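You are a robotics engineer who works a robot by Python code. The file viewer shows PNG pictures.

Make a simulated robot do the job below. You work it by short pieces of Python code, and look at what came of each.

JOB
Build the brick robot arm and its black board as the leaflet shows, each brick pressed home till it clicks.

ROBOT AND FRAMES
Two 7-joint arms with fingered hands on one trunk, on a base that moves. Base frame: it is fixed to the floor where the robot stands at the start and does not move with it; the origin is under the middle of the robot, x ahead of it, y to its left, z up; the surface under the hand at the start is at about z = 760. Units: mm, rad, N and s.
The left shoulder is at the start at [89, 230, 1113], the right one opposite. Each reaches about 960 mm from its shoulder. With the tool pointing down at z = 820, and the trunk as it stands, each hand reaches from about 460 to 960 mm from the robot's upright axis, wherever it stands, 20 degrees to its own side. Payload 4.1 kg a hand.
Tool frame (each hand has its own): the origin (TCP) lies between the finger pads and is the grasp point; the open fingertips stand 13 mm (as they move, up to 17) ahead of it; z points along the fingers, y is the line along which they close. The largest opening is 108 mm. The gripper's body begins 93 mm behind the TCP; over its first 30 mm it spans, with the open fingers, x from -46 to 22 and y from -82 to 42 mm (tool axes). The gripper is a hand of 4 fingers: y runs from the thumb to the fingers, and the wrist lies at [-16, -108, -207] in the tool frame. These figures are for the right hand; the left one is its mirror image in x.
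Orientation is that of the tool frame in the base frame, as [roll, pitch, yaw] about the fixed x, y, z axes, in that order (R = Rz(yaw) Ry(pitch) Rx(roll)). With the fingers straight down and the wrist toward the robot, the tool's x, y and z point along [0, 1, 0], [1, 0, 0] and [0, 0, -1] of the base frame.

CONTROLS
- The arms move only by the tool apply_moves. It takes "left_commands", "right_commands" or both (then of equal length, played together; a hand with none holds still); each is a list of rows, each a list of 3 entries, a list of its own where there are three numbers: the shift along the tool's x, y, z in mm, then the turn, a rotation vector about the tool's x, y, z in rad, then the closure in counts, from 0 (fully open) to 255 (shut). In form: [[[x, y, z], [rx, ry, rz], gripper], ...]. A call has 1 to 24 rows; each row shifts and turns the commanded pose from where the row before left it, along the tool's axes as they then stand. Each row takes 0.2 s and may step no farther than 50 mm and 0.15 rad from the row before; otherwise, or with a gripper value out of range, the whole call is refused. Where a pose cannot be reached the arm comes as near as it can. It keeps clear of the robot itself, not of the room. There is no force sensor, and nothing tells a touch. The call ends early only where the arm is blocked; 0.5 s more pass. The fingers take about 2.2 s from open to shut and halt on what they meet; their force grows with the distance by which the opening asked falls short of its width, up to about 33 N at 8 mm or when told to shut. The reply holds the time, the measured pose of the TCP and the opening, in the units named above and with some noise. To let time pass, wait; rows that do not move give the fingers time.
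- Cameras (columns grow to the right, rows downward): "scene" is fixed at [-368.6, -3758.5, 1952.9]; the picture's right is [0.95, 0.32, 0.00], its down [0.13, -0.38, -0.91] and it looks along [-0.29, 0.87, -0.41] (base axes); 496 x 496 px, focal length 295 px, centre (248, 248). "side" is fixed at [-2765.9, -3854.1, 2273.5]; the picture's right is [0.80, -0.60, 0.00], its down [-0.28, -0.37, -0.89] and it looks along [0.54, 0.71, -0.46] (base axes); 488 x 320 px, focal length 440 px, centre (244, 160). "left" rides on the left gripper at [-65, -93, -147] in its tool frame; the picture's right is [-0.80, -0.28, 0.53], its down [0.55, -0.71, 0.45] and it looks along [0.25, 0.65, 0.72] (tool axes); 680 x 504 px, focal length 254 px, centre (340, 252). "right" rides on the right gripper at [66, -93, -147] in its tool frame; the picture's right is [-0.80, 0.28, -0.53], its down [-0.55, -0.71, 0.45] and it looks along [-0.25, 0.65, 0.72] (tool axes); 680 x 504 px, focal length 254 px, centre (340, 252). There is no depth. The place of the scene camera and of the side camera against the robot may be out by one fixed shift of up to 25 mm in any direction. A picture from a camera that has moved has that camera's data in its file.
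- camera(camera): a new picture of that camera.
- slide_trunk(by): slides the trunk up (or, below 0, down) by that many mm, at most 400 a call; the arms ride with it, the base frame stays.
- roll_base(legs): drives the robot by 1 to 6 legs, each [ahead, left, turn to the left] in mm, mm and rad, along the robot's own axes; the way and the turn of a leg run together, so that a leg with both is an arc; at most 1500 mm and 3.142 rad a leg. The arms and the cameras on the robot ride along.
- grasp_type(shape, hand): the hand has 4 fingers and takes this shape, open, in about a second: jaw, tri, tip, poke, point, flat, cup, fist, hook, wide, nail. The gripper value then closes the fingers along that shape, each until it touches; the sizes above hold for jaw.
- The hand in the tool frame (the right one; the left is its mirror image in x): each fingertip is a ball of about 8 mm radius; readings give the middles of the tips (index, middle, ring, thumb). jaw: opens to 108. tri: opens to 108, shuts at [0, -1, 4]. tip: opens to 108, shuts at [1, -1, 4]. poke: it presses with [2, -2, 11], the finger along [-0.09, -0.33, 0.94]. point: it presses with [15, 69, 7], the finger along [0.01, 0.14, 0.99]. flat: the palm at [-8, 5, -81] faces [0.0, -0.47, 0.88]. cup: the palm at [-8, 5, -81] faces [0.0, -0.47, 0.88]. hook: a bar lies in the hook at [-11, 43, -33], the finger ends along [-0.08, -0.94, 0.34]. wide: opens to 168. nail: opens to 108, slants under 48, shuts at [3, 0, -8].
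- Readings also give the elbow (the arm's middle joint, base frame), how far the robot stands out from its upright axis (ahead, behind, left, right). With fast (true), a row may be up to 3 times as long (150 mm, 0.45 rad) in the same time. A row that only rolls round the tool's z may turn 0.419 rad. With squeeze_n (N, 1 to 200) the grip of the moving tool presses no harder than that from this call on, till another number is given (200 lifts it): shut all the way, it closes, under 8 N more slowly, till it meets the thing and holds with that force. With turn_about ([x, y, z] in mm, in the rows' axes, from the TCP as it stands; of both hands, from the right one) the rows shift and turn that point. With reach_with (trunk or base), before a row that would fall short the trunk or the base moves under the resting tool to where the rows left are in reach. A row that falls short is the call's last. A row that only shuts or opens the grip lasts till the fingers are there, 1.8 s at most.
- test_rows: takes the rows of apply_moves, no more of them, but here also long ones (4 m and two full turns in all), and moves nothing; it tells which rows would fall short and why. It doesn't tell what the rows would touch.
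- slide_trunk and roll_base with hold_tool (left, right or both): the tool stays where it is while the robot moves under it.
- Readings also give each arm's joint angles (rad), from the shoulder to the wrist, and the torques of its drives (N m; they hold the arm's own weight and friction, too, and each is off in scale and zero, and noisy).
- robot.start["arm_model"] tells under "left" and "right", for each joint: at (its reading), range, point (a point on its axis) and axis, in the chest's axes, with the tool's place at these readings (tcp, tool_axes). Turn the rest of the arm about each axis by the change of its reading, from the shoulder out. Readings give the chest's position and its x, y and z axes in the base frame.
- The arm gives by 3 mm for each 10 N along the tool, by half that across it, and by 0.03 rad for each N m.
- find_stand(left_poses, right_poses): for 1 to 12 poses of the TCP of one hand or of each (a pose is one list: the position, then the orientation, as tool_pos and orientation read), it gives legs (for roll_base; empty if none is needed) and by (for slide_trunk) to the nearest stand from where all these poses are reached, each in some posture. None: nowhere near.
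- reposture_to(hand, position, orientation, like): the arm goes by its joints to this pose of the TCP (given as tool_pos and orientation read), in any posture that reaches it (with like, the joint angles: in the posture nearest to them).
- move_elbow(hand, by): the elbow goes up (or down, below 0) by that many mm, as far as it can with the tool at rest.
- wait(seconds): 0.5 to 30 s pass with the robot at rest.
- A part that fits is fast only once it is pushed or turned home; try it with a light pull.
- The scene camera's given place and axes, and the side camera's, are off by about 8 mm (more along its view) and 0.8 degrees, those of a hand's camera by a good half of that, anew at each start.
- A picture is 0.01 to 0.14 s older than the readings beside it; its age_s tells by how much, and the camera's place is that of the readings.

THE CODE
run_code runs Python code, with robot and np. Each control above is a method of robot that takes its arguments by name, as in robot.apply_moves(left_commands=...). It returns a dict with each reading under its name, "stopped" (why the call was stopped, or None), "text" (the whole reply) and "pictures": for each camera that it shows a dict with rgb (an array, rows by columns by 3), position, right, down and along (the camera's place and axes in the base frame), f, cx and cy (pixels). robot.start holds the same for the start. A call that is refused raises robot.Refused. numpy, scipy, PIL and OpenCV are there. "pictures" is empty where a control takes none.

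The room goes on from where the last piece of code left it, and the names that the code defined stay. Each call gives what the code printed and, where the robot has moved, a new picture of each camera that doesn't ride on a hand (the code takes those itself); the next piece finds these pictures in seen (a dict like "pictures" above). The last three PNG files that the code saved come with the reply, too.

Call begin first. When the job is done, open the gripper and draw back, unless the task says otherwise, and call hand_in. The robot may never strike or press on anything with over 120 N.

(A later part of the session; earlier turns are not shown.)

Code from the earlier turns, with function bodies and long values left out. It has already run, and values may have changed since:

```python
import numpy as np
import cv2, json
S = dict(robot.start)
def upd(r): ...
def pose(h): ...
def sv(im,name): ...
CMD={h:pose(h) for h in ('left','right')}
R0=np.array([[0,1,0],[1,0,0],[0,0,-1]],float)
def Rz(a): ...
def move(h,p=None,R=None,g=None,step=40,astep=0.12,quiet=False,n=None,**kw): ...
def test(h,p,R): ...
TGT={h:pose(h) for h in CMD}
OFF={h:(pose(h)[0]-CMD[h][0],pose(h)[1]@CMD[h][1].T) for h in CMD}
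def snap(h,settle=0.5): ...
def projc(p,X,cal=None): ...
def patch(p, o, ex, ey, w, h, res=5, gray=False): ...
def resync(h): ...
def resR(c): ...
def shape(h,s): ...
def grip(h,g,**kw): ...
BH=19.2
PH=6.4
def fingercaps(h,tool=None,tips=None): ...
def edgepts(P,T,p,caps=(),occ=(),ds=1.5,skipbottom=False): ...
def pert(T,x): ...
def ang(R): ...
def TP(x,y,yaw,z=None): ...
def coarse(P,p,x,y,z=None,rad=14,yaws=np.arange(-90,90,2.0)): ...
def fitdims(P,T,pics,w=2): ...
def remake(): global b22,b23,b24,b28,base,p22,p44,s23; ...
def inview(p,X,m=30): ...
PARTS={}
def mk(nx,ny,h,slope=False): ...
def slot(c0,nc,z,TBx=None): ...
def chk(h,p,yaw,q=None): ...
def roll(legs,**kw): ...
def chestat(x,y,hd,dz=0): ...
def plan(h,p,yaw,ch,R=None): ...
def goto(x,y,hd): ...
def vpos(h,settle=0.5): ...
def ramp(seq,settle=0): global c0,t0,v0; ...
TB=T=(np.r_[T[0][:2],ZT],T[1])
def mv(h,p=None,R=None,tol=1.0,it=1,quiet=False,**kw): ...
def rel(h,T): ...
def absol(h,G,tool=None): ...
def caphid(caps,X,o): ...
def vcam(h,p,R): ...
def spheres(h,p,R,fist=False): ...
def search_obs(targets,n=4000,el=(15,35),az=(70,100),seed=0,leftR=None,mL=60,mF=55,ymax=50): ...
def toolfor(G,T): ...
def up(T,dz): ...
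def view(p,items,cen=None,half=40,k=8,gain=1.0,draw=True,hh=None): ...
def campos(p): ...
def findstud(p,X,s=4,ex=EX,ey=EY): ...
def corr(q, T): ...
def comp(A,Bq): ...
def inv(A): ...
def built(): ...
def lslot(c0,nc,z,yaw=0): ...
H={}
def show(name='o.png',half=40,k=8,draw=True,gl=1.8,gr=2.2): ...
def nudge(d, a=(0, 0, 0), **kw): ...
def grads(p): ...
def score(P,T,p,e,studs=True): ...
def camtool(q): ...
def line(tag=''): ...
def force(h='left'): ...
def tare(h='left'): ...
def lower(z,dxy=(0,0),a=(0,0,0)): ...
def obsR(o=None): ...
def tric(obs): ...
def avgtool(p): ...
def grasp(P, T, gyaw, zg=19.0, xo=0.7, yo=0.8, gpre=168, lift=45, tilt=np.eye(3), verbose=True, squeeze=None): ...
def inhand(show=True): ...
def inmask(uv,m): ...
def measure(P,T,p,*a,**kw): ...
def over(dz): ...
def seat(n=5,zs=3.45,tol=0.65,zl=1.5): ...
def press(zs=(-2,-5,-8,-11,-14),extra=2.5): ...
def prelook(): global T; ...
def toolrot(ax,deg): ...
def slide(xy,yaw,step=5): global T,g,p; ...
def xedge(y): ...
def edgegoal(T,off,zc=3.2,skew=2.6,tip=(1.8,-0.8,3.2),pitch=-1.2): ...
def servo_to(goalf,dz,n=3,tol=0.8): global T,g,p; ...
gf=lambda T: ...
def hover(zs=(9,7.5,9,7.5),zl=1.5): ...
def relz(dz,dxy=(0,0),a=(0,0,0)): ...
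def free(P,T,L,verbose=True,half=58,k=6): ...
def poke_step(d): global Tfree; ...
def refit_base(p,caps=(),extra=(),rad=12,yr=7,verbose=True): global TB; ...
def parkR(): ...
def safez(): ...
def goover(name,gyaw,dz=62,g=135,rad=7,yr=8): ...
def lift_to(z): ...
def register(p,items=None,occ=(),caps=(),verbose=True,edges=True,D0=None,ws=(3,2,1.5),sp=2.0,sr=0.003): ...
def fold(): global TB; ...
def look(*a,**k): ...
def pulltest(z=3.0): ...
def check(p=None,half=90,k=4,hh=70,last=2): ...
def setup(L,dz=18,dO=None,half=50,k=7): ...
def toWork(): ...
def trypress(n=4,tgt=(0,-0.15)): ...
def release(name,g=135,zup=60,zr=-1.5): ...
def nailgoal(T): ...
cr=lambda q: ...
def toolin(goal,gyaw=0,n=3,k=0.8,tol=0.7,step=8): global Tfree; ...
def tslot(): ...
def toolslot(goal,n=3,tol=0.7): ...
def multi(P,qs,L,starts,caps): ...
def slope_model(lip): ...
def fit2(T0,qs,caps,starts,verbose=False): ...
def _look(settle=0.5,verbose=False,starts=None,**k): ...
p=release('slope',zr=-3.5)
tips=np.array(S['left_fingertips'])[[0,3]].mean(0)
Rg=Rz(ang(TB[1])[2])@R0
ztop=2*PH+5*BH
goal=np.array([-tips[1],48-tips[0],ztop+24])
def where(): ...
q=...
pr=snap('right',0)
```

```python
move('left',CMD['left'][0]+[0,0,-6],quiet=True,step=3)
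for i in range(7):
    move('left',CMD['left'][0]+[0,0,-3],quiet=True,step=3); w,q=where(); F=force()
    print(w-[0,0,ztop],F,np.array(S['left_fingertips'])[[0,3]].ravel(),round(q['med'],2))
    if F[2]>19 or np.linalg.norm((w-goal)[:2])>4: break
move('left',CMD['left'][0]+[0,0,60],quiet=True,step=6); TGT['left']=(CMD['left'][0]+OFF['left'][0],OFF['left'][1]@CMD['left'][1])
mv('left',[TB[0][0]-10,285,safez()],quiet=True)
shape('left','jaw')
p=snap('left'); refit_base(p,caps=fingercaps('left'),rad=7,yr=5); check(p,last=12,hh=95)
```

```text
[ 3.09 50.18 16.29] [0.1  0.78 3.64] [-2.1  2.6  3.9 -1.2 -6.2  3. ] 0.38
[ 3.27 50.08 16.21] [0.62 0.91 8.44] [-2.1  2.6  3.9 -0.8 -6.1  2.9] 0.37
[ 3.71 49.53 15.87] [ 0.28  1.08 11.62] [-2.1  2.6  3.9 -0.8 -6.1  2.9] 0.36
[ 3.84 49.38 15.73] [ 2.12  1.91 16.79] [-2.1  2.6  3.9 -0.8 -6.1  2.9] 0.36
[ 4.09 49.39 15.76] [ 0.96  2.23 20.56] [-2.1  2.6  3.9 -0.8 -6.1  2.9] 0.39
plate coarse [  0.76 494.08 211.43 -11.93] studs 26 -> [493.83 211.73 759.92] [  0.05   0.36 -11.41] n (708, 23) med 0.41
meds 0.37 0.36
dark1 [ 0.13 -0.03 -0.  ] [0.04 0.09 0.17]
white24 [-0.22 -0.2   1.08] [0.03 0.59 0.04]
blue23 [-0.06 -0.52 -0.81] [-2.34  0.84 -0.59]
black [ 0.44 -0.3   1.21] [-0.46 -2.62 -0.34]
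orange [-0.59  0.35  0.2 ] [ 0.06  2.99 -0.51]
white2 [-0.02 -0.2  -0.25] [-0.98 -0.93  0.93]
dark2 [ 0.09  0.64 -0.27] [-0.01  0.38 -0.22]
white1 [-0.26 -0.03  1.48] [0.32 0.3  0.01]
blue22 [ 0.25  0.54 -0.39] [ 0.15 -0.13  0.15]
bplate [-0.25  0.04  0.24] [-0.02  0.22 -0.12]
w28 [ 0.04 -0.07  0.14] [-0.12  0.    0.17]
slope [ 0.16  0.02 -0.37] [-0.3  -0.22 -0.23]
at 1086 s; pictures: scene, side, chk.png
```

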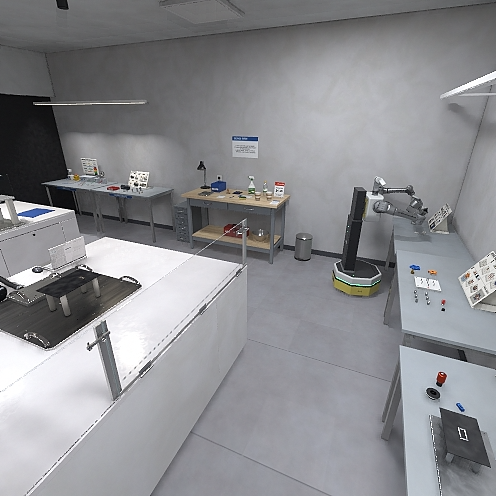

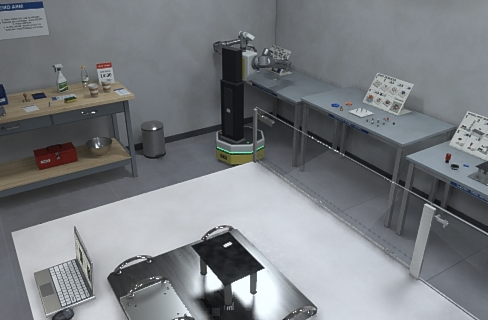

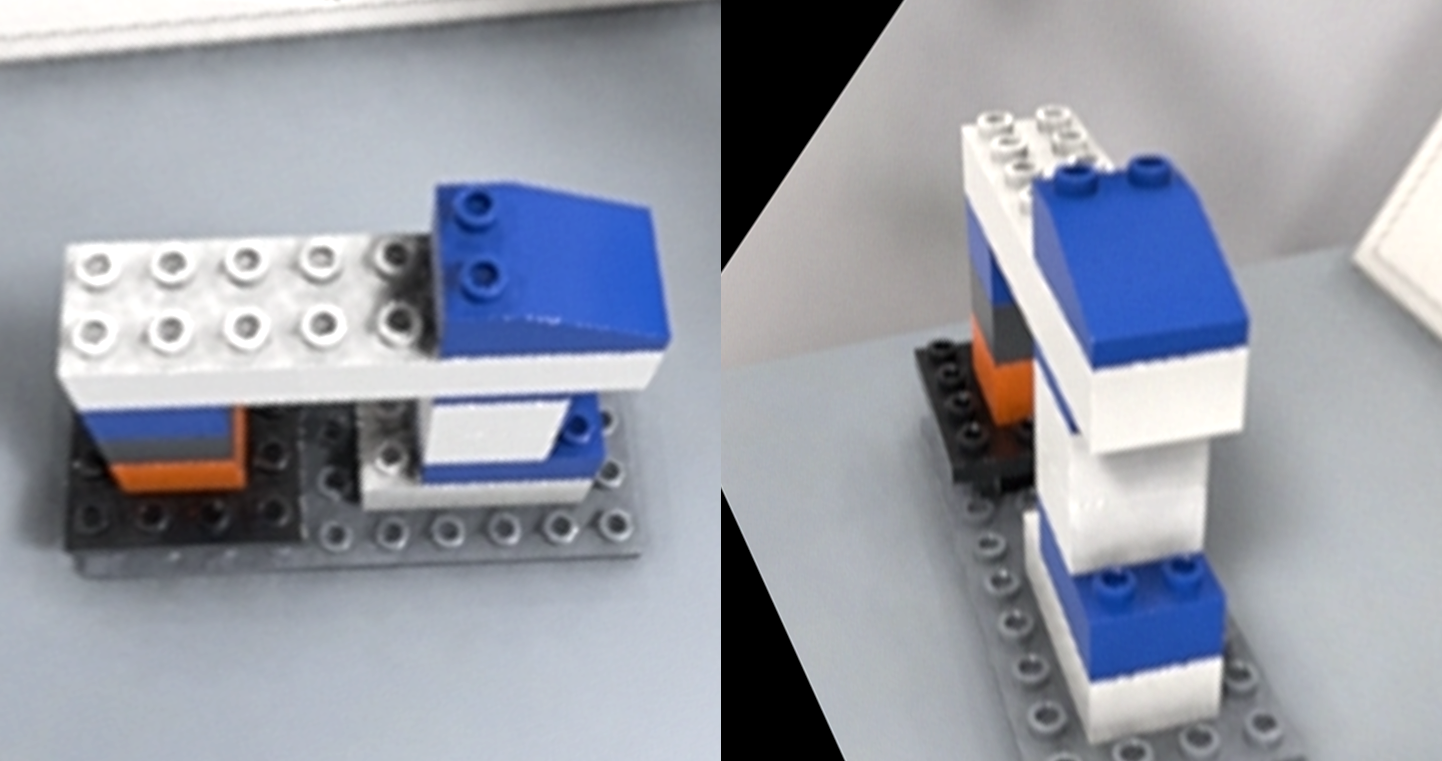

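```python
parkR(); shape('right','jaw')
mv('left',[420,230,safez()+10],Rz(-5)@R0,step=30,quiet=True)
goto(-250,-300,12)
Rv=Rz(-8)@R0@toolrot('x',-35)
print(test('left',np.array([385,262,825.]),Rv)['text'])
mv('left',[330,250,900],Rv,step=30); mv('left',[385,262,825],Rv,step=20)
p=snap('left',1.0); refit_base(p,caps=fingercaps('left'),rad=7,yr=3)
q=register(p,caps=fingercaps('left'))
cen=TB[0]+[0,0,65]
sv(np.hstack([view(q,built()[::-1],cen=cen,half=100,k=4,gain=1.25,draw=d,hh=90) for d in(False,True)]),'o.png')
```

```text
right at [ 515.5 -445.6  940.5] e [-4.5  4.4  0.5] [0.17 0.05 0.05] gap 0.4 el [254.9, -795.0, 1056.1] t 1090.2
base [-250.6, -294.8, 0.204] [282.2, 211.3, 959.7] [376.4, -463.4, 940.6] 1094.3
every row is in reach
left fingertips at the last pose, as now bent (base frame): [[433.0, 247.0, 856.0], [438.0, 264.0, 858.0], [438.0, 282.0, 861.0], [337.0, 276.0, 789.0]]
every row is in reach
left fingertips at the last pose, as now bent (base frame): [[433.0, 247.0, 856.0], [438.0, 264.0, 858.0], [438.0, 282.0, 861.0], [337.0, 276.0, 789.0]]
left at [329.2 248.7 900.5] e [-0.8 -1.3  0.5] [ 0.23 -0.02 -0.01] gap 105.6 el [-218.2, 324.8, 996.6] t 1095.9
left at [381.3 262.1 827.9] e [-3.7  0.1  2.9] [ 0.12 -0.   -0.01] gap 105.6 el [-165.5, 308.7, 951.0] t 1097.3
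plate coarse [  0.43 492.83 209.73 -11.91] studs 36 -> [492.95 210.43 760.02] [  0.05   0.32 -11.74] n (718, 12) med 0.39
reg left [-0.55  0.84 -1.38] [-0.11 -0.24 -0.12] n (711, 11) med 0.36
at 1098 s; pictures: scene, side, o.png
```

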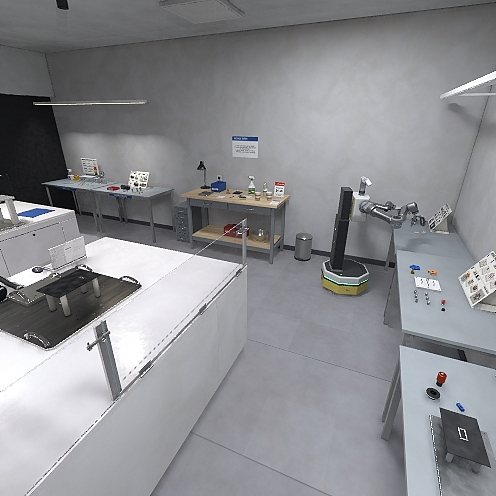

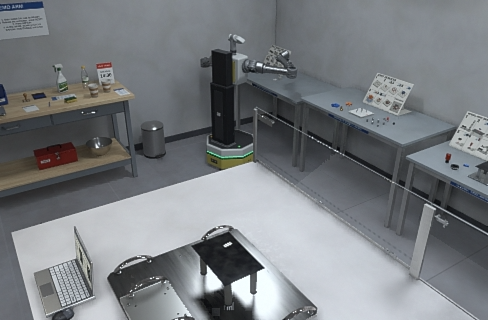

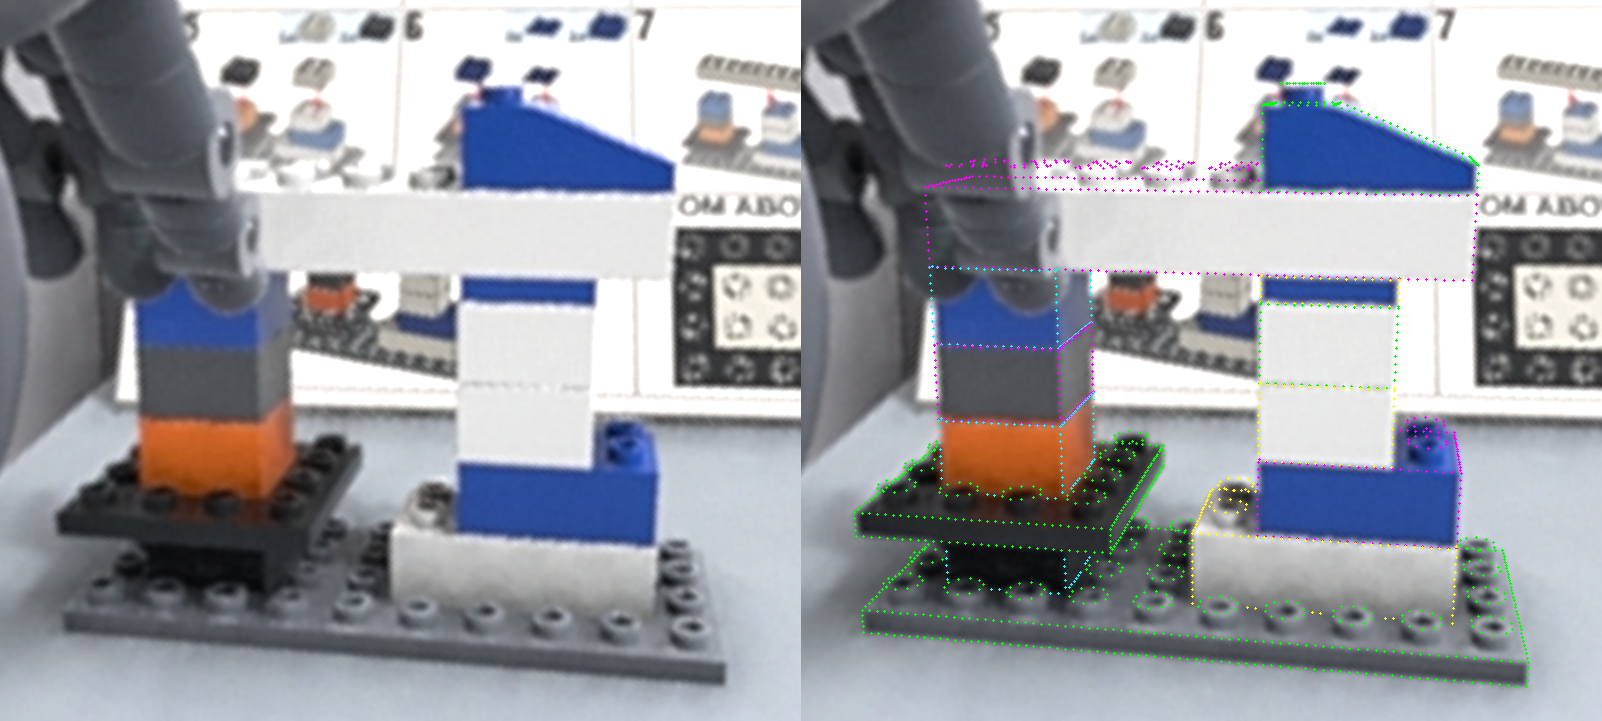

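```python
mv('left',[330,250,900],Rv,step=30,quiet=True); mv('left',[400,290,1000],Rz(-8)@R0@toolrot('x',-25),step=30)
p=snap('left',1.0)
ex=np.array([617-662,-97-310,0.]); ex/=np.linalg.norm(ex); nb=np.array([-ex[1],ex[0],0]); up_=nb*0.5+np.array([0,0,0.866])
o=np.array([639.5,106.5,760])+up_*150
sv(np.clip(patch(p,o,ex,-up_,215,160,3).astype(float)*1.3,0,255).astype(np.uint8),'leaf.png')
pics={n:v for n,v in globals().items() if isinstance(v,dict) and 'rgb' in v}
print({n:(v.get('cam'),np.round(v['position']).tolist()) for n,v in pics.items()})
print({n:(T_[0].round().tolist()) for n,(P_,T_) in PARTS.items()})
```

```text
left at [ 401.2  290.6 1000.1] e [1.2 0.6 0.1] [-0.07 -0.06  0.16] gap 105.6 el [-125.9, 324.5, 1104.9] t 1102.3
{'p': ('left', [246.0, 246.0, 1095.0]), 'pl': ('left', [344.0, 287.0, 1311.0]), 'pr': ('right', [377.0, -28.0, 999.0]), 'ps': (None, [-369.0, -3758.0, 1953.0]), 'pl2': ('left', [145.0, 129.0, 1312.0]), 'pr2': ('right', [297.0, -256.0, 1212.0]), 'pa': ('left', [397.0, 217.0, 999.0]), 'q': ('left', [214.0, 219.0, 894.0]), 'b': ('left', [341.0, 177.0, 1050.0]), 'pL': ('left', [392.0, 136.0, 1042.0]), 'p0': ('left', [224.0, -144.0, 918.0]), 'pR': ('right', [223.0, -313.0, 925.0]), 'qL': ('left', [390.0, 134.0, 1040.0]), 'qR': ('right', [389.0, -23.0, 987.0]), 'p1': ('left', [244.0, -22.0, 934.0]), 'pe': ('left', [197.0, -69.0, 1028.0])}
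{'dark1': [583.0, 75.0, 760.0], 'orange': [394.0, 125.0, 760.0], 'blue22': [411.0, 278.0, 760.0], 'blue23': [547.0, 7.0, 760.0], 'white1': [600.0, 265.0, 760.0], 'white24': [719.0, -197.0, 760.0], 'black': [388.0, -80.0, 760.0], 'white2': [326.0, 256.0, 760.0], 'dark2': [289.0, -191.0, 760.0], 'bplate': [291.0, -47.0, 760.0], 'w28': [310.0, 138.0, 760.0], 'slope': [403.0, -283.0, 760.0]}
at 1103 s; pictures: scene, side, leaf.png
```

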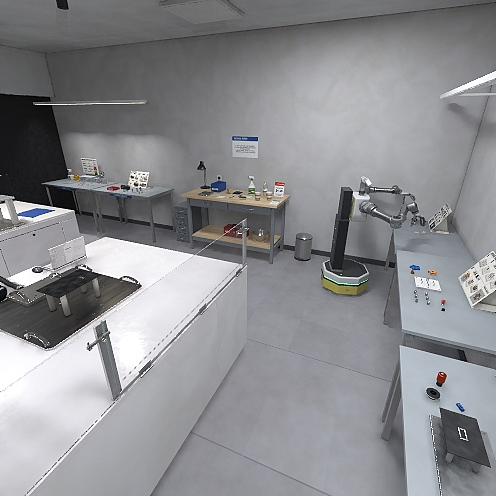

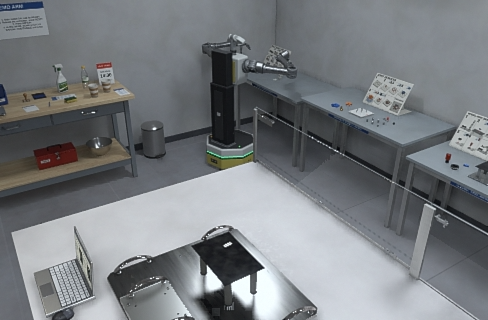

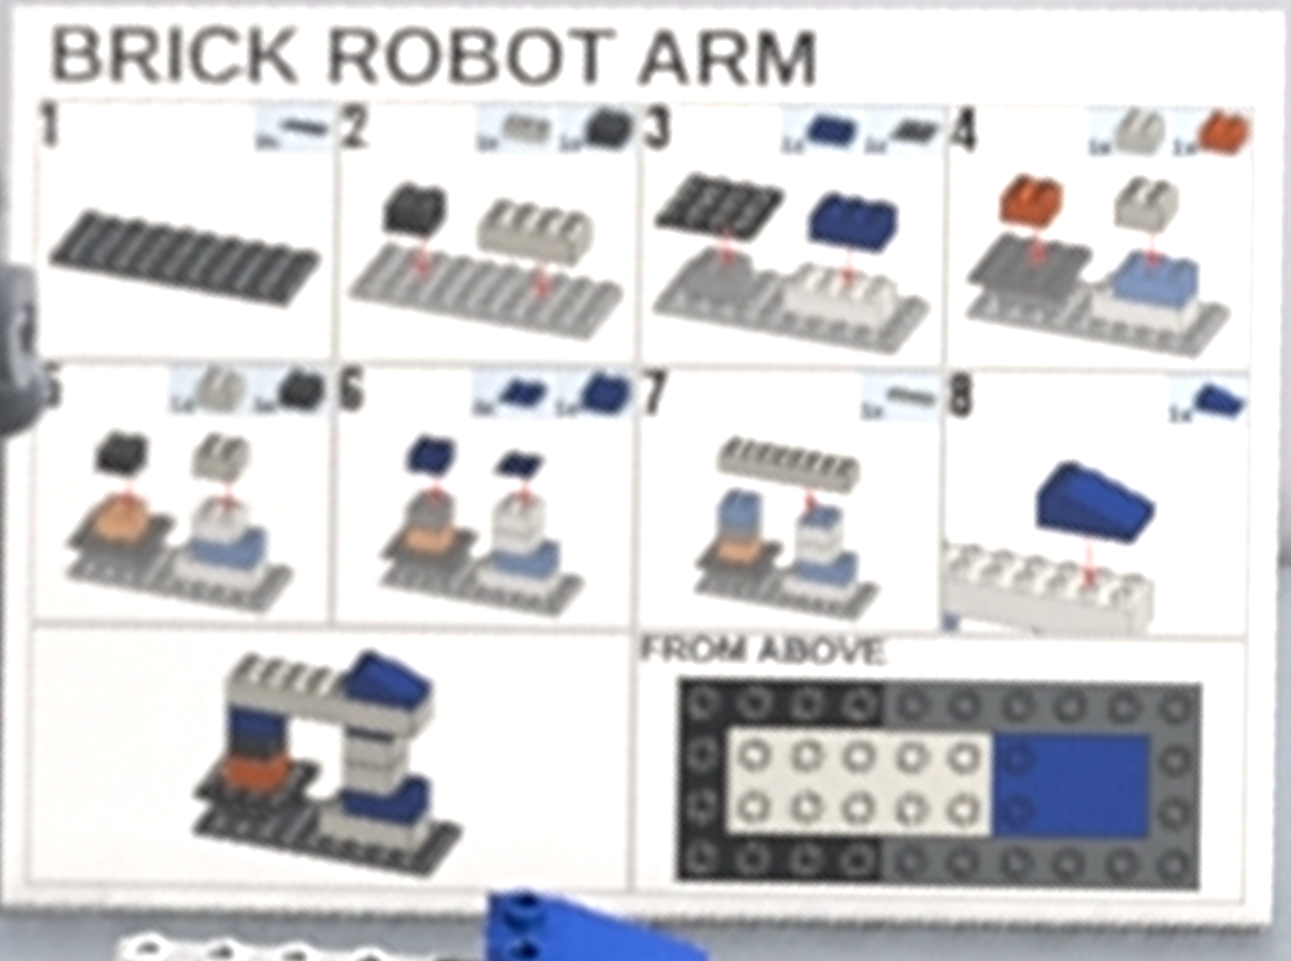

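```python
mv('left',[320,60,1000],Rz(0)@R0,step=30)
upd(robot.wait(seconds=2.0))
p=snap('left'); pr=snap('right',0)
print(S['left_finger_gap'],S['right_finger_gap'],pose('left')[0],pose('right')[0])
def mark(p):
    im=cv2.resize(p['rgb'],None,fx=1.3,fy=1.3,interpolation=cv2.INTER_CUBIC).copy()
    for X in ([533,-197,779],[460,-190,766]):
        u=projc(p,np.array([X],float))[0]*1.3; cv2.circle(im,(int(u[0]),int(u[1])),30,(255,0,0),1)
    return im
sv(np.hstack([mark(p),mark(pr)]),'o.png')
```

```text
left at [320.6  58.8 999.1] e [ 0.6 -1.2 -0.9] [ 0.11 -0.03  0.24] gap 105.6 el [-43.4, 293.6, 1123.1] t 1105.6
105.6 105.1 [321.   59.3 999.2] [ 376.9 -464.8  939.6]
at 1108 s; pictures: scene, side, o.png
```

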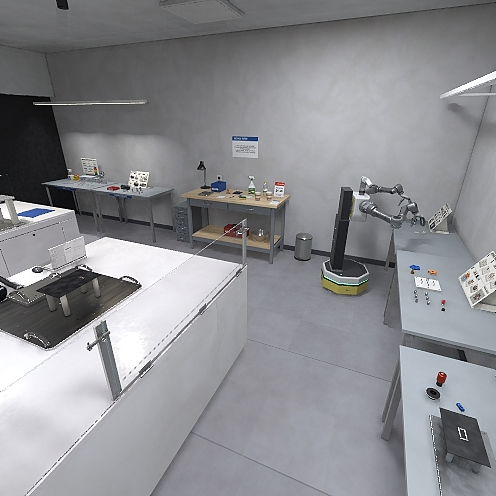

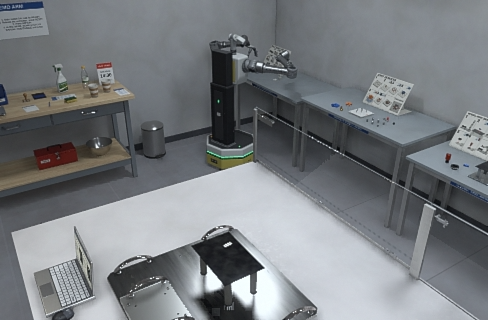

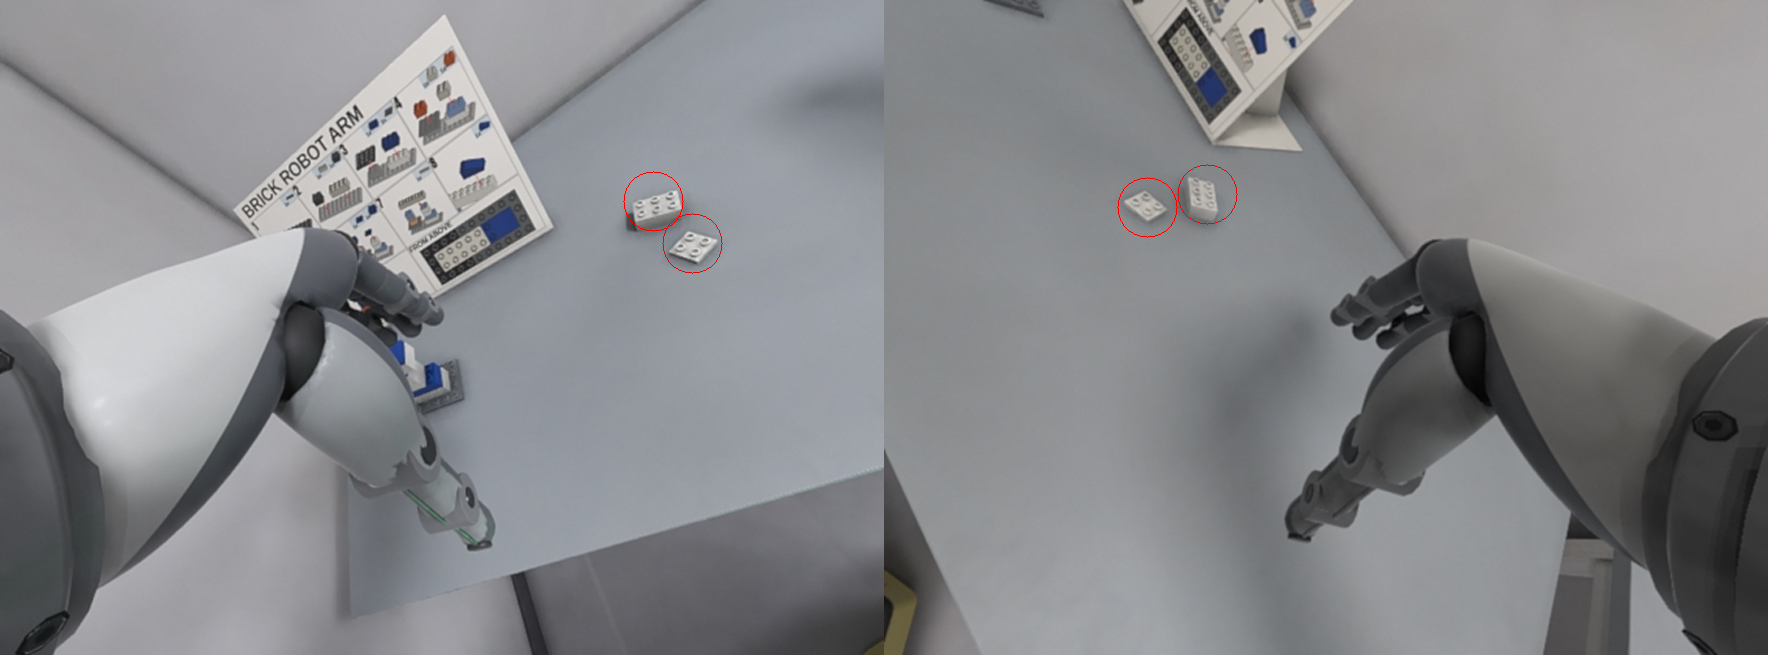

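Request:
hand_in()

```text
Handed in.
```

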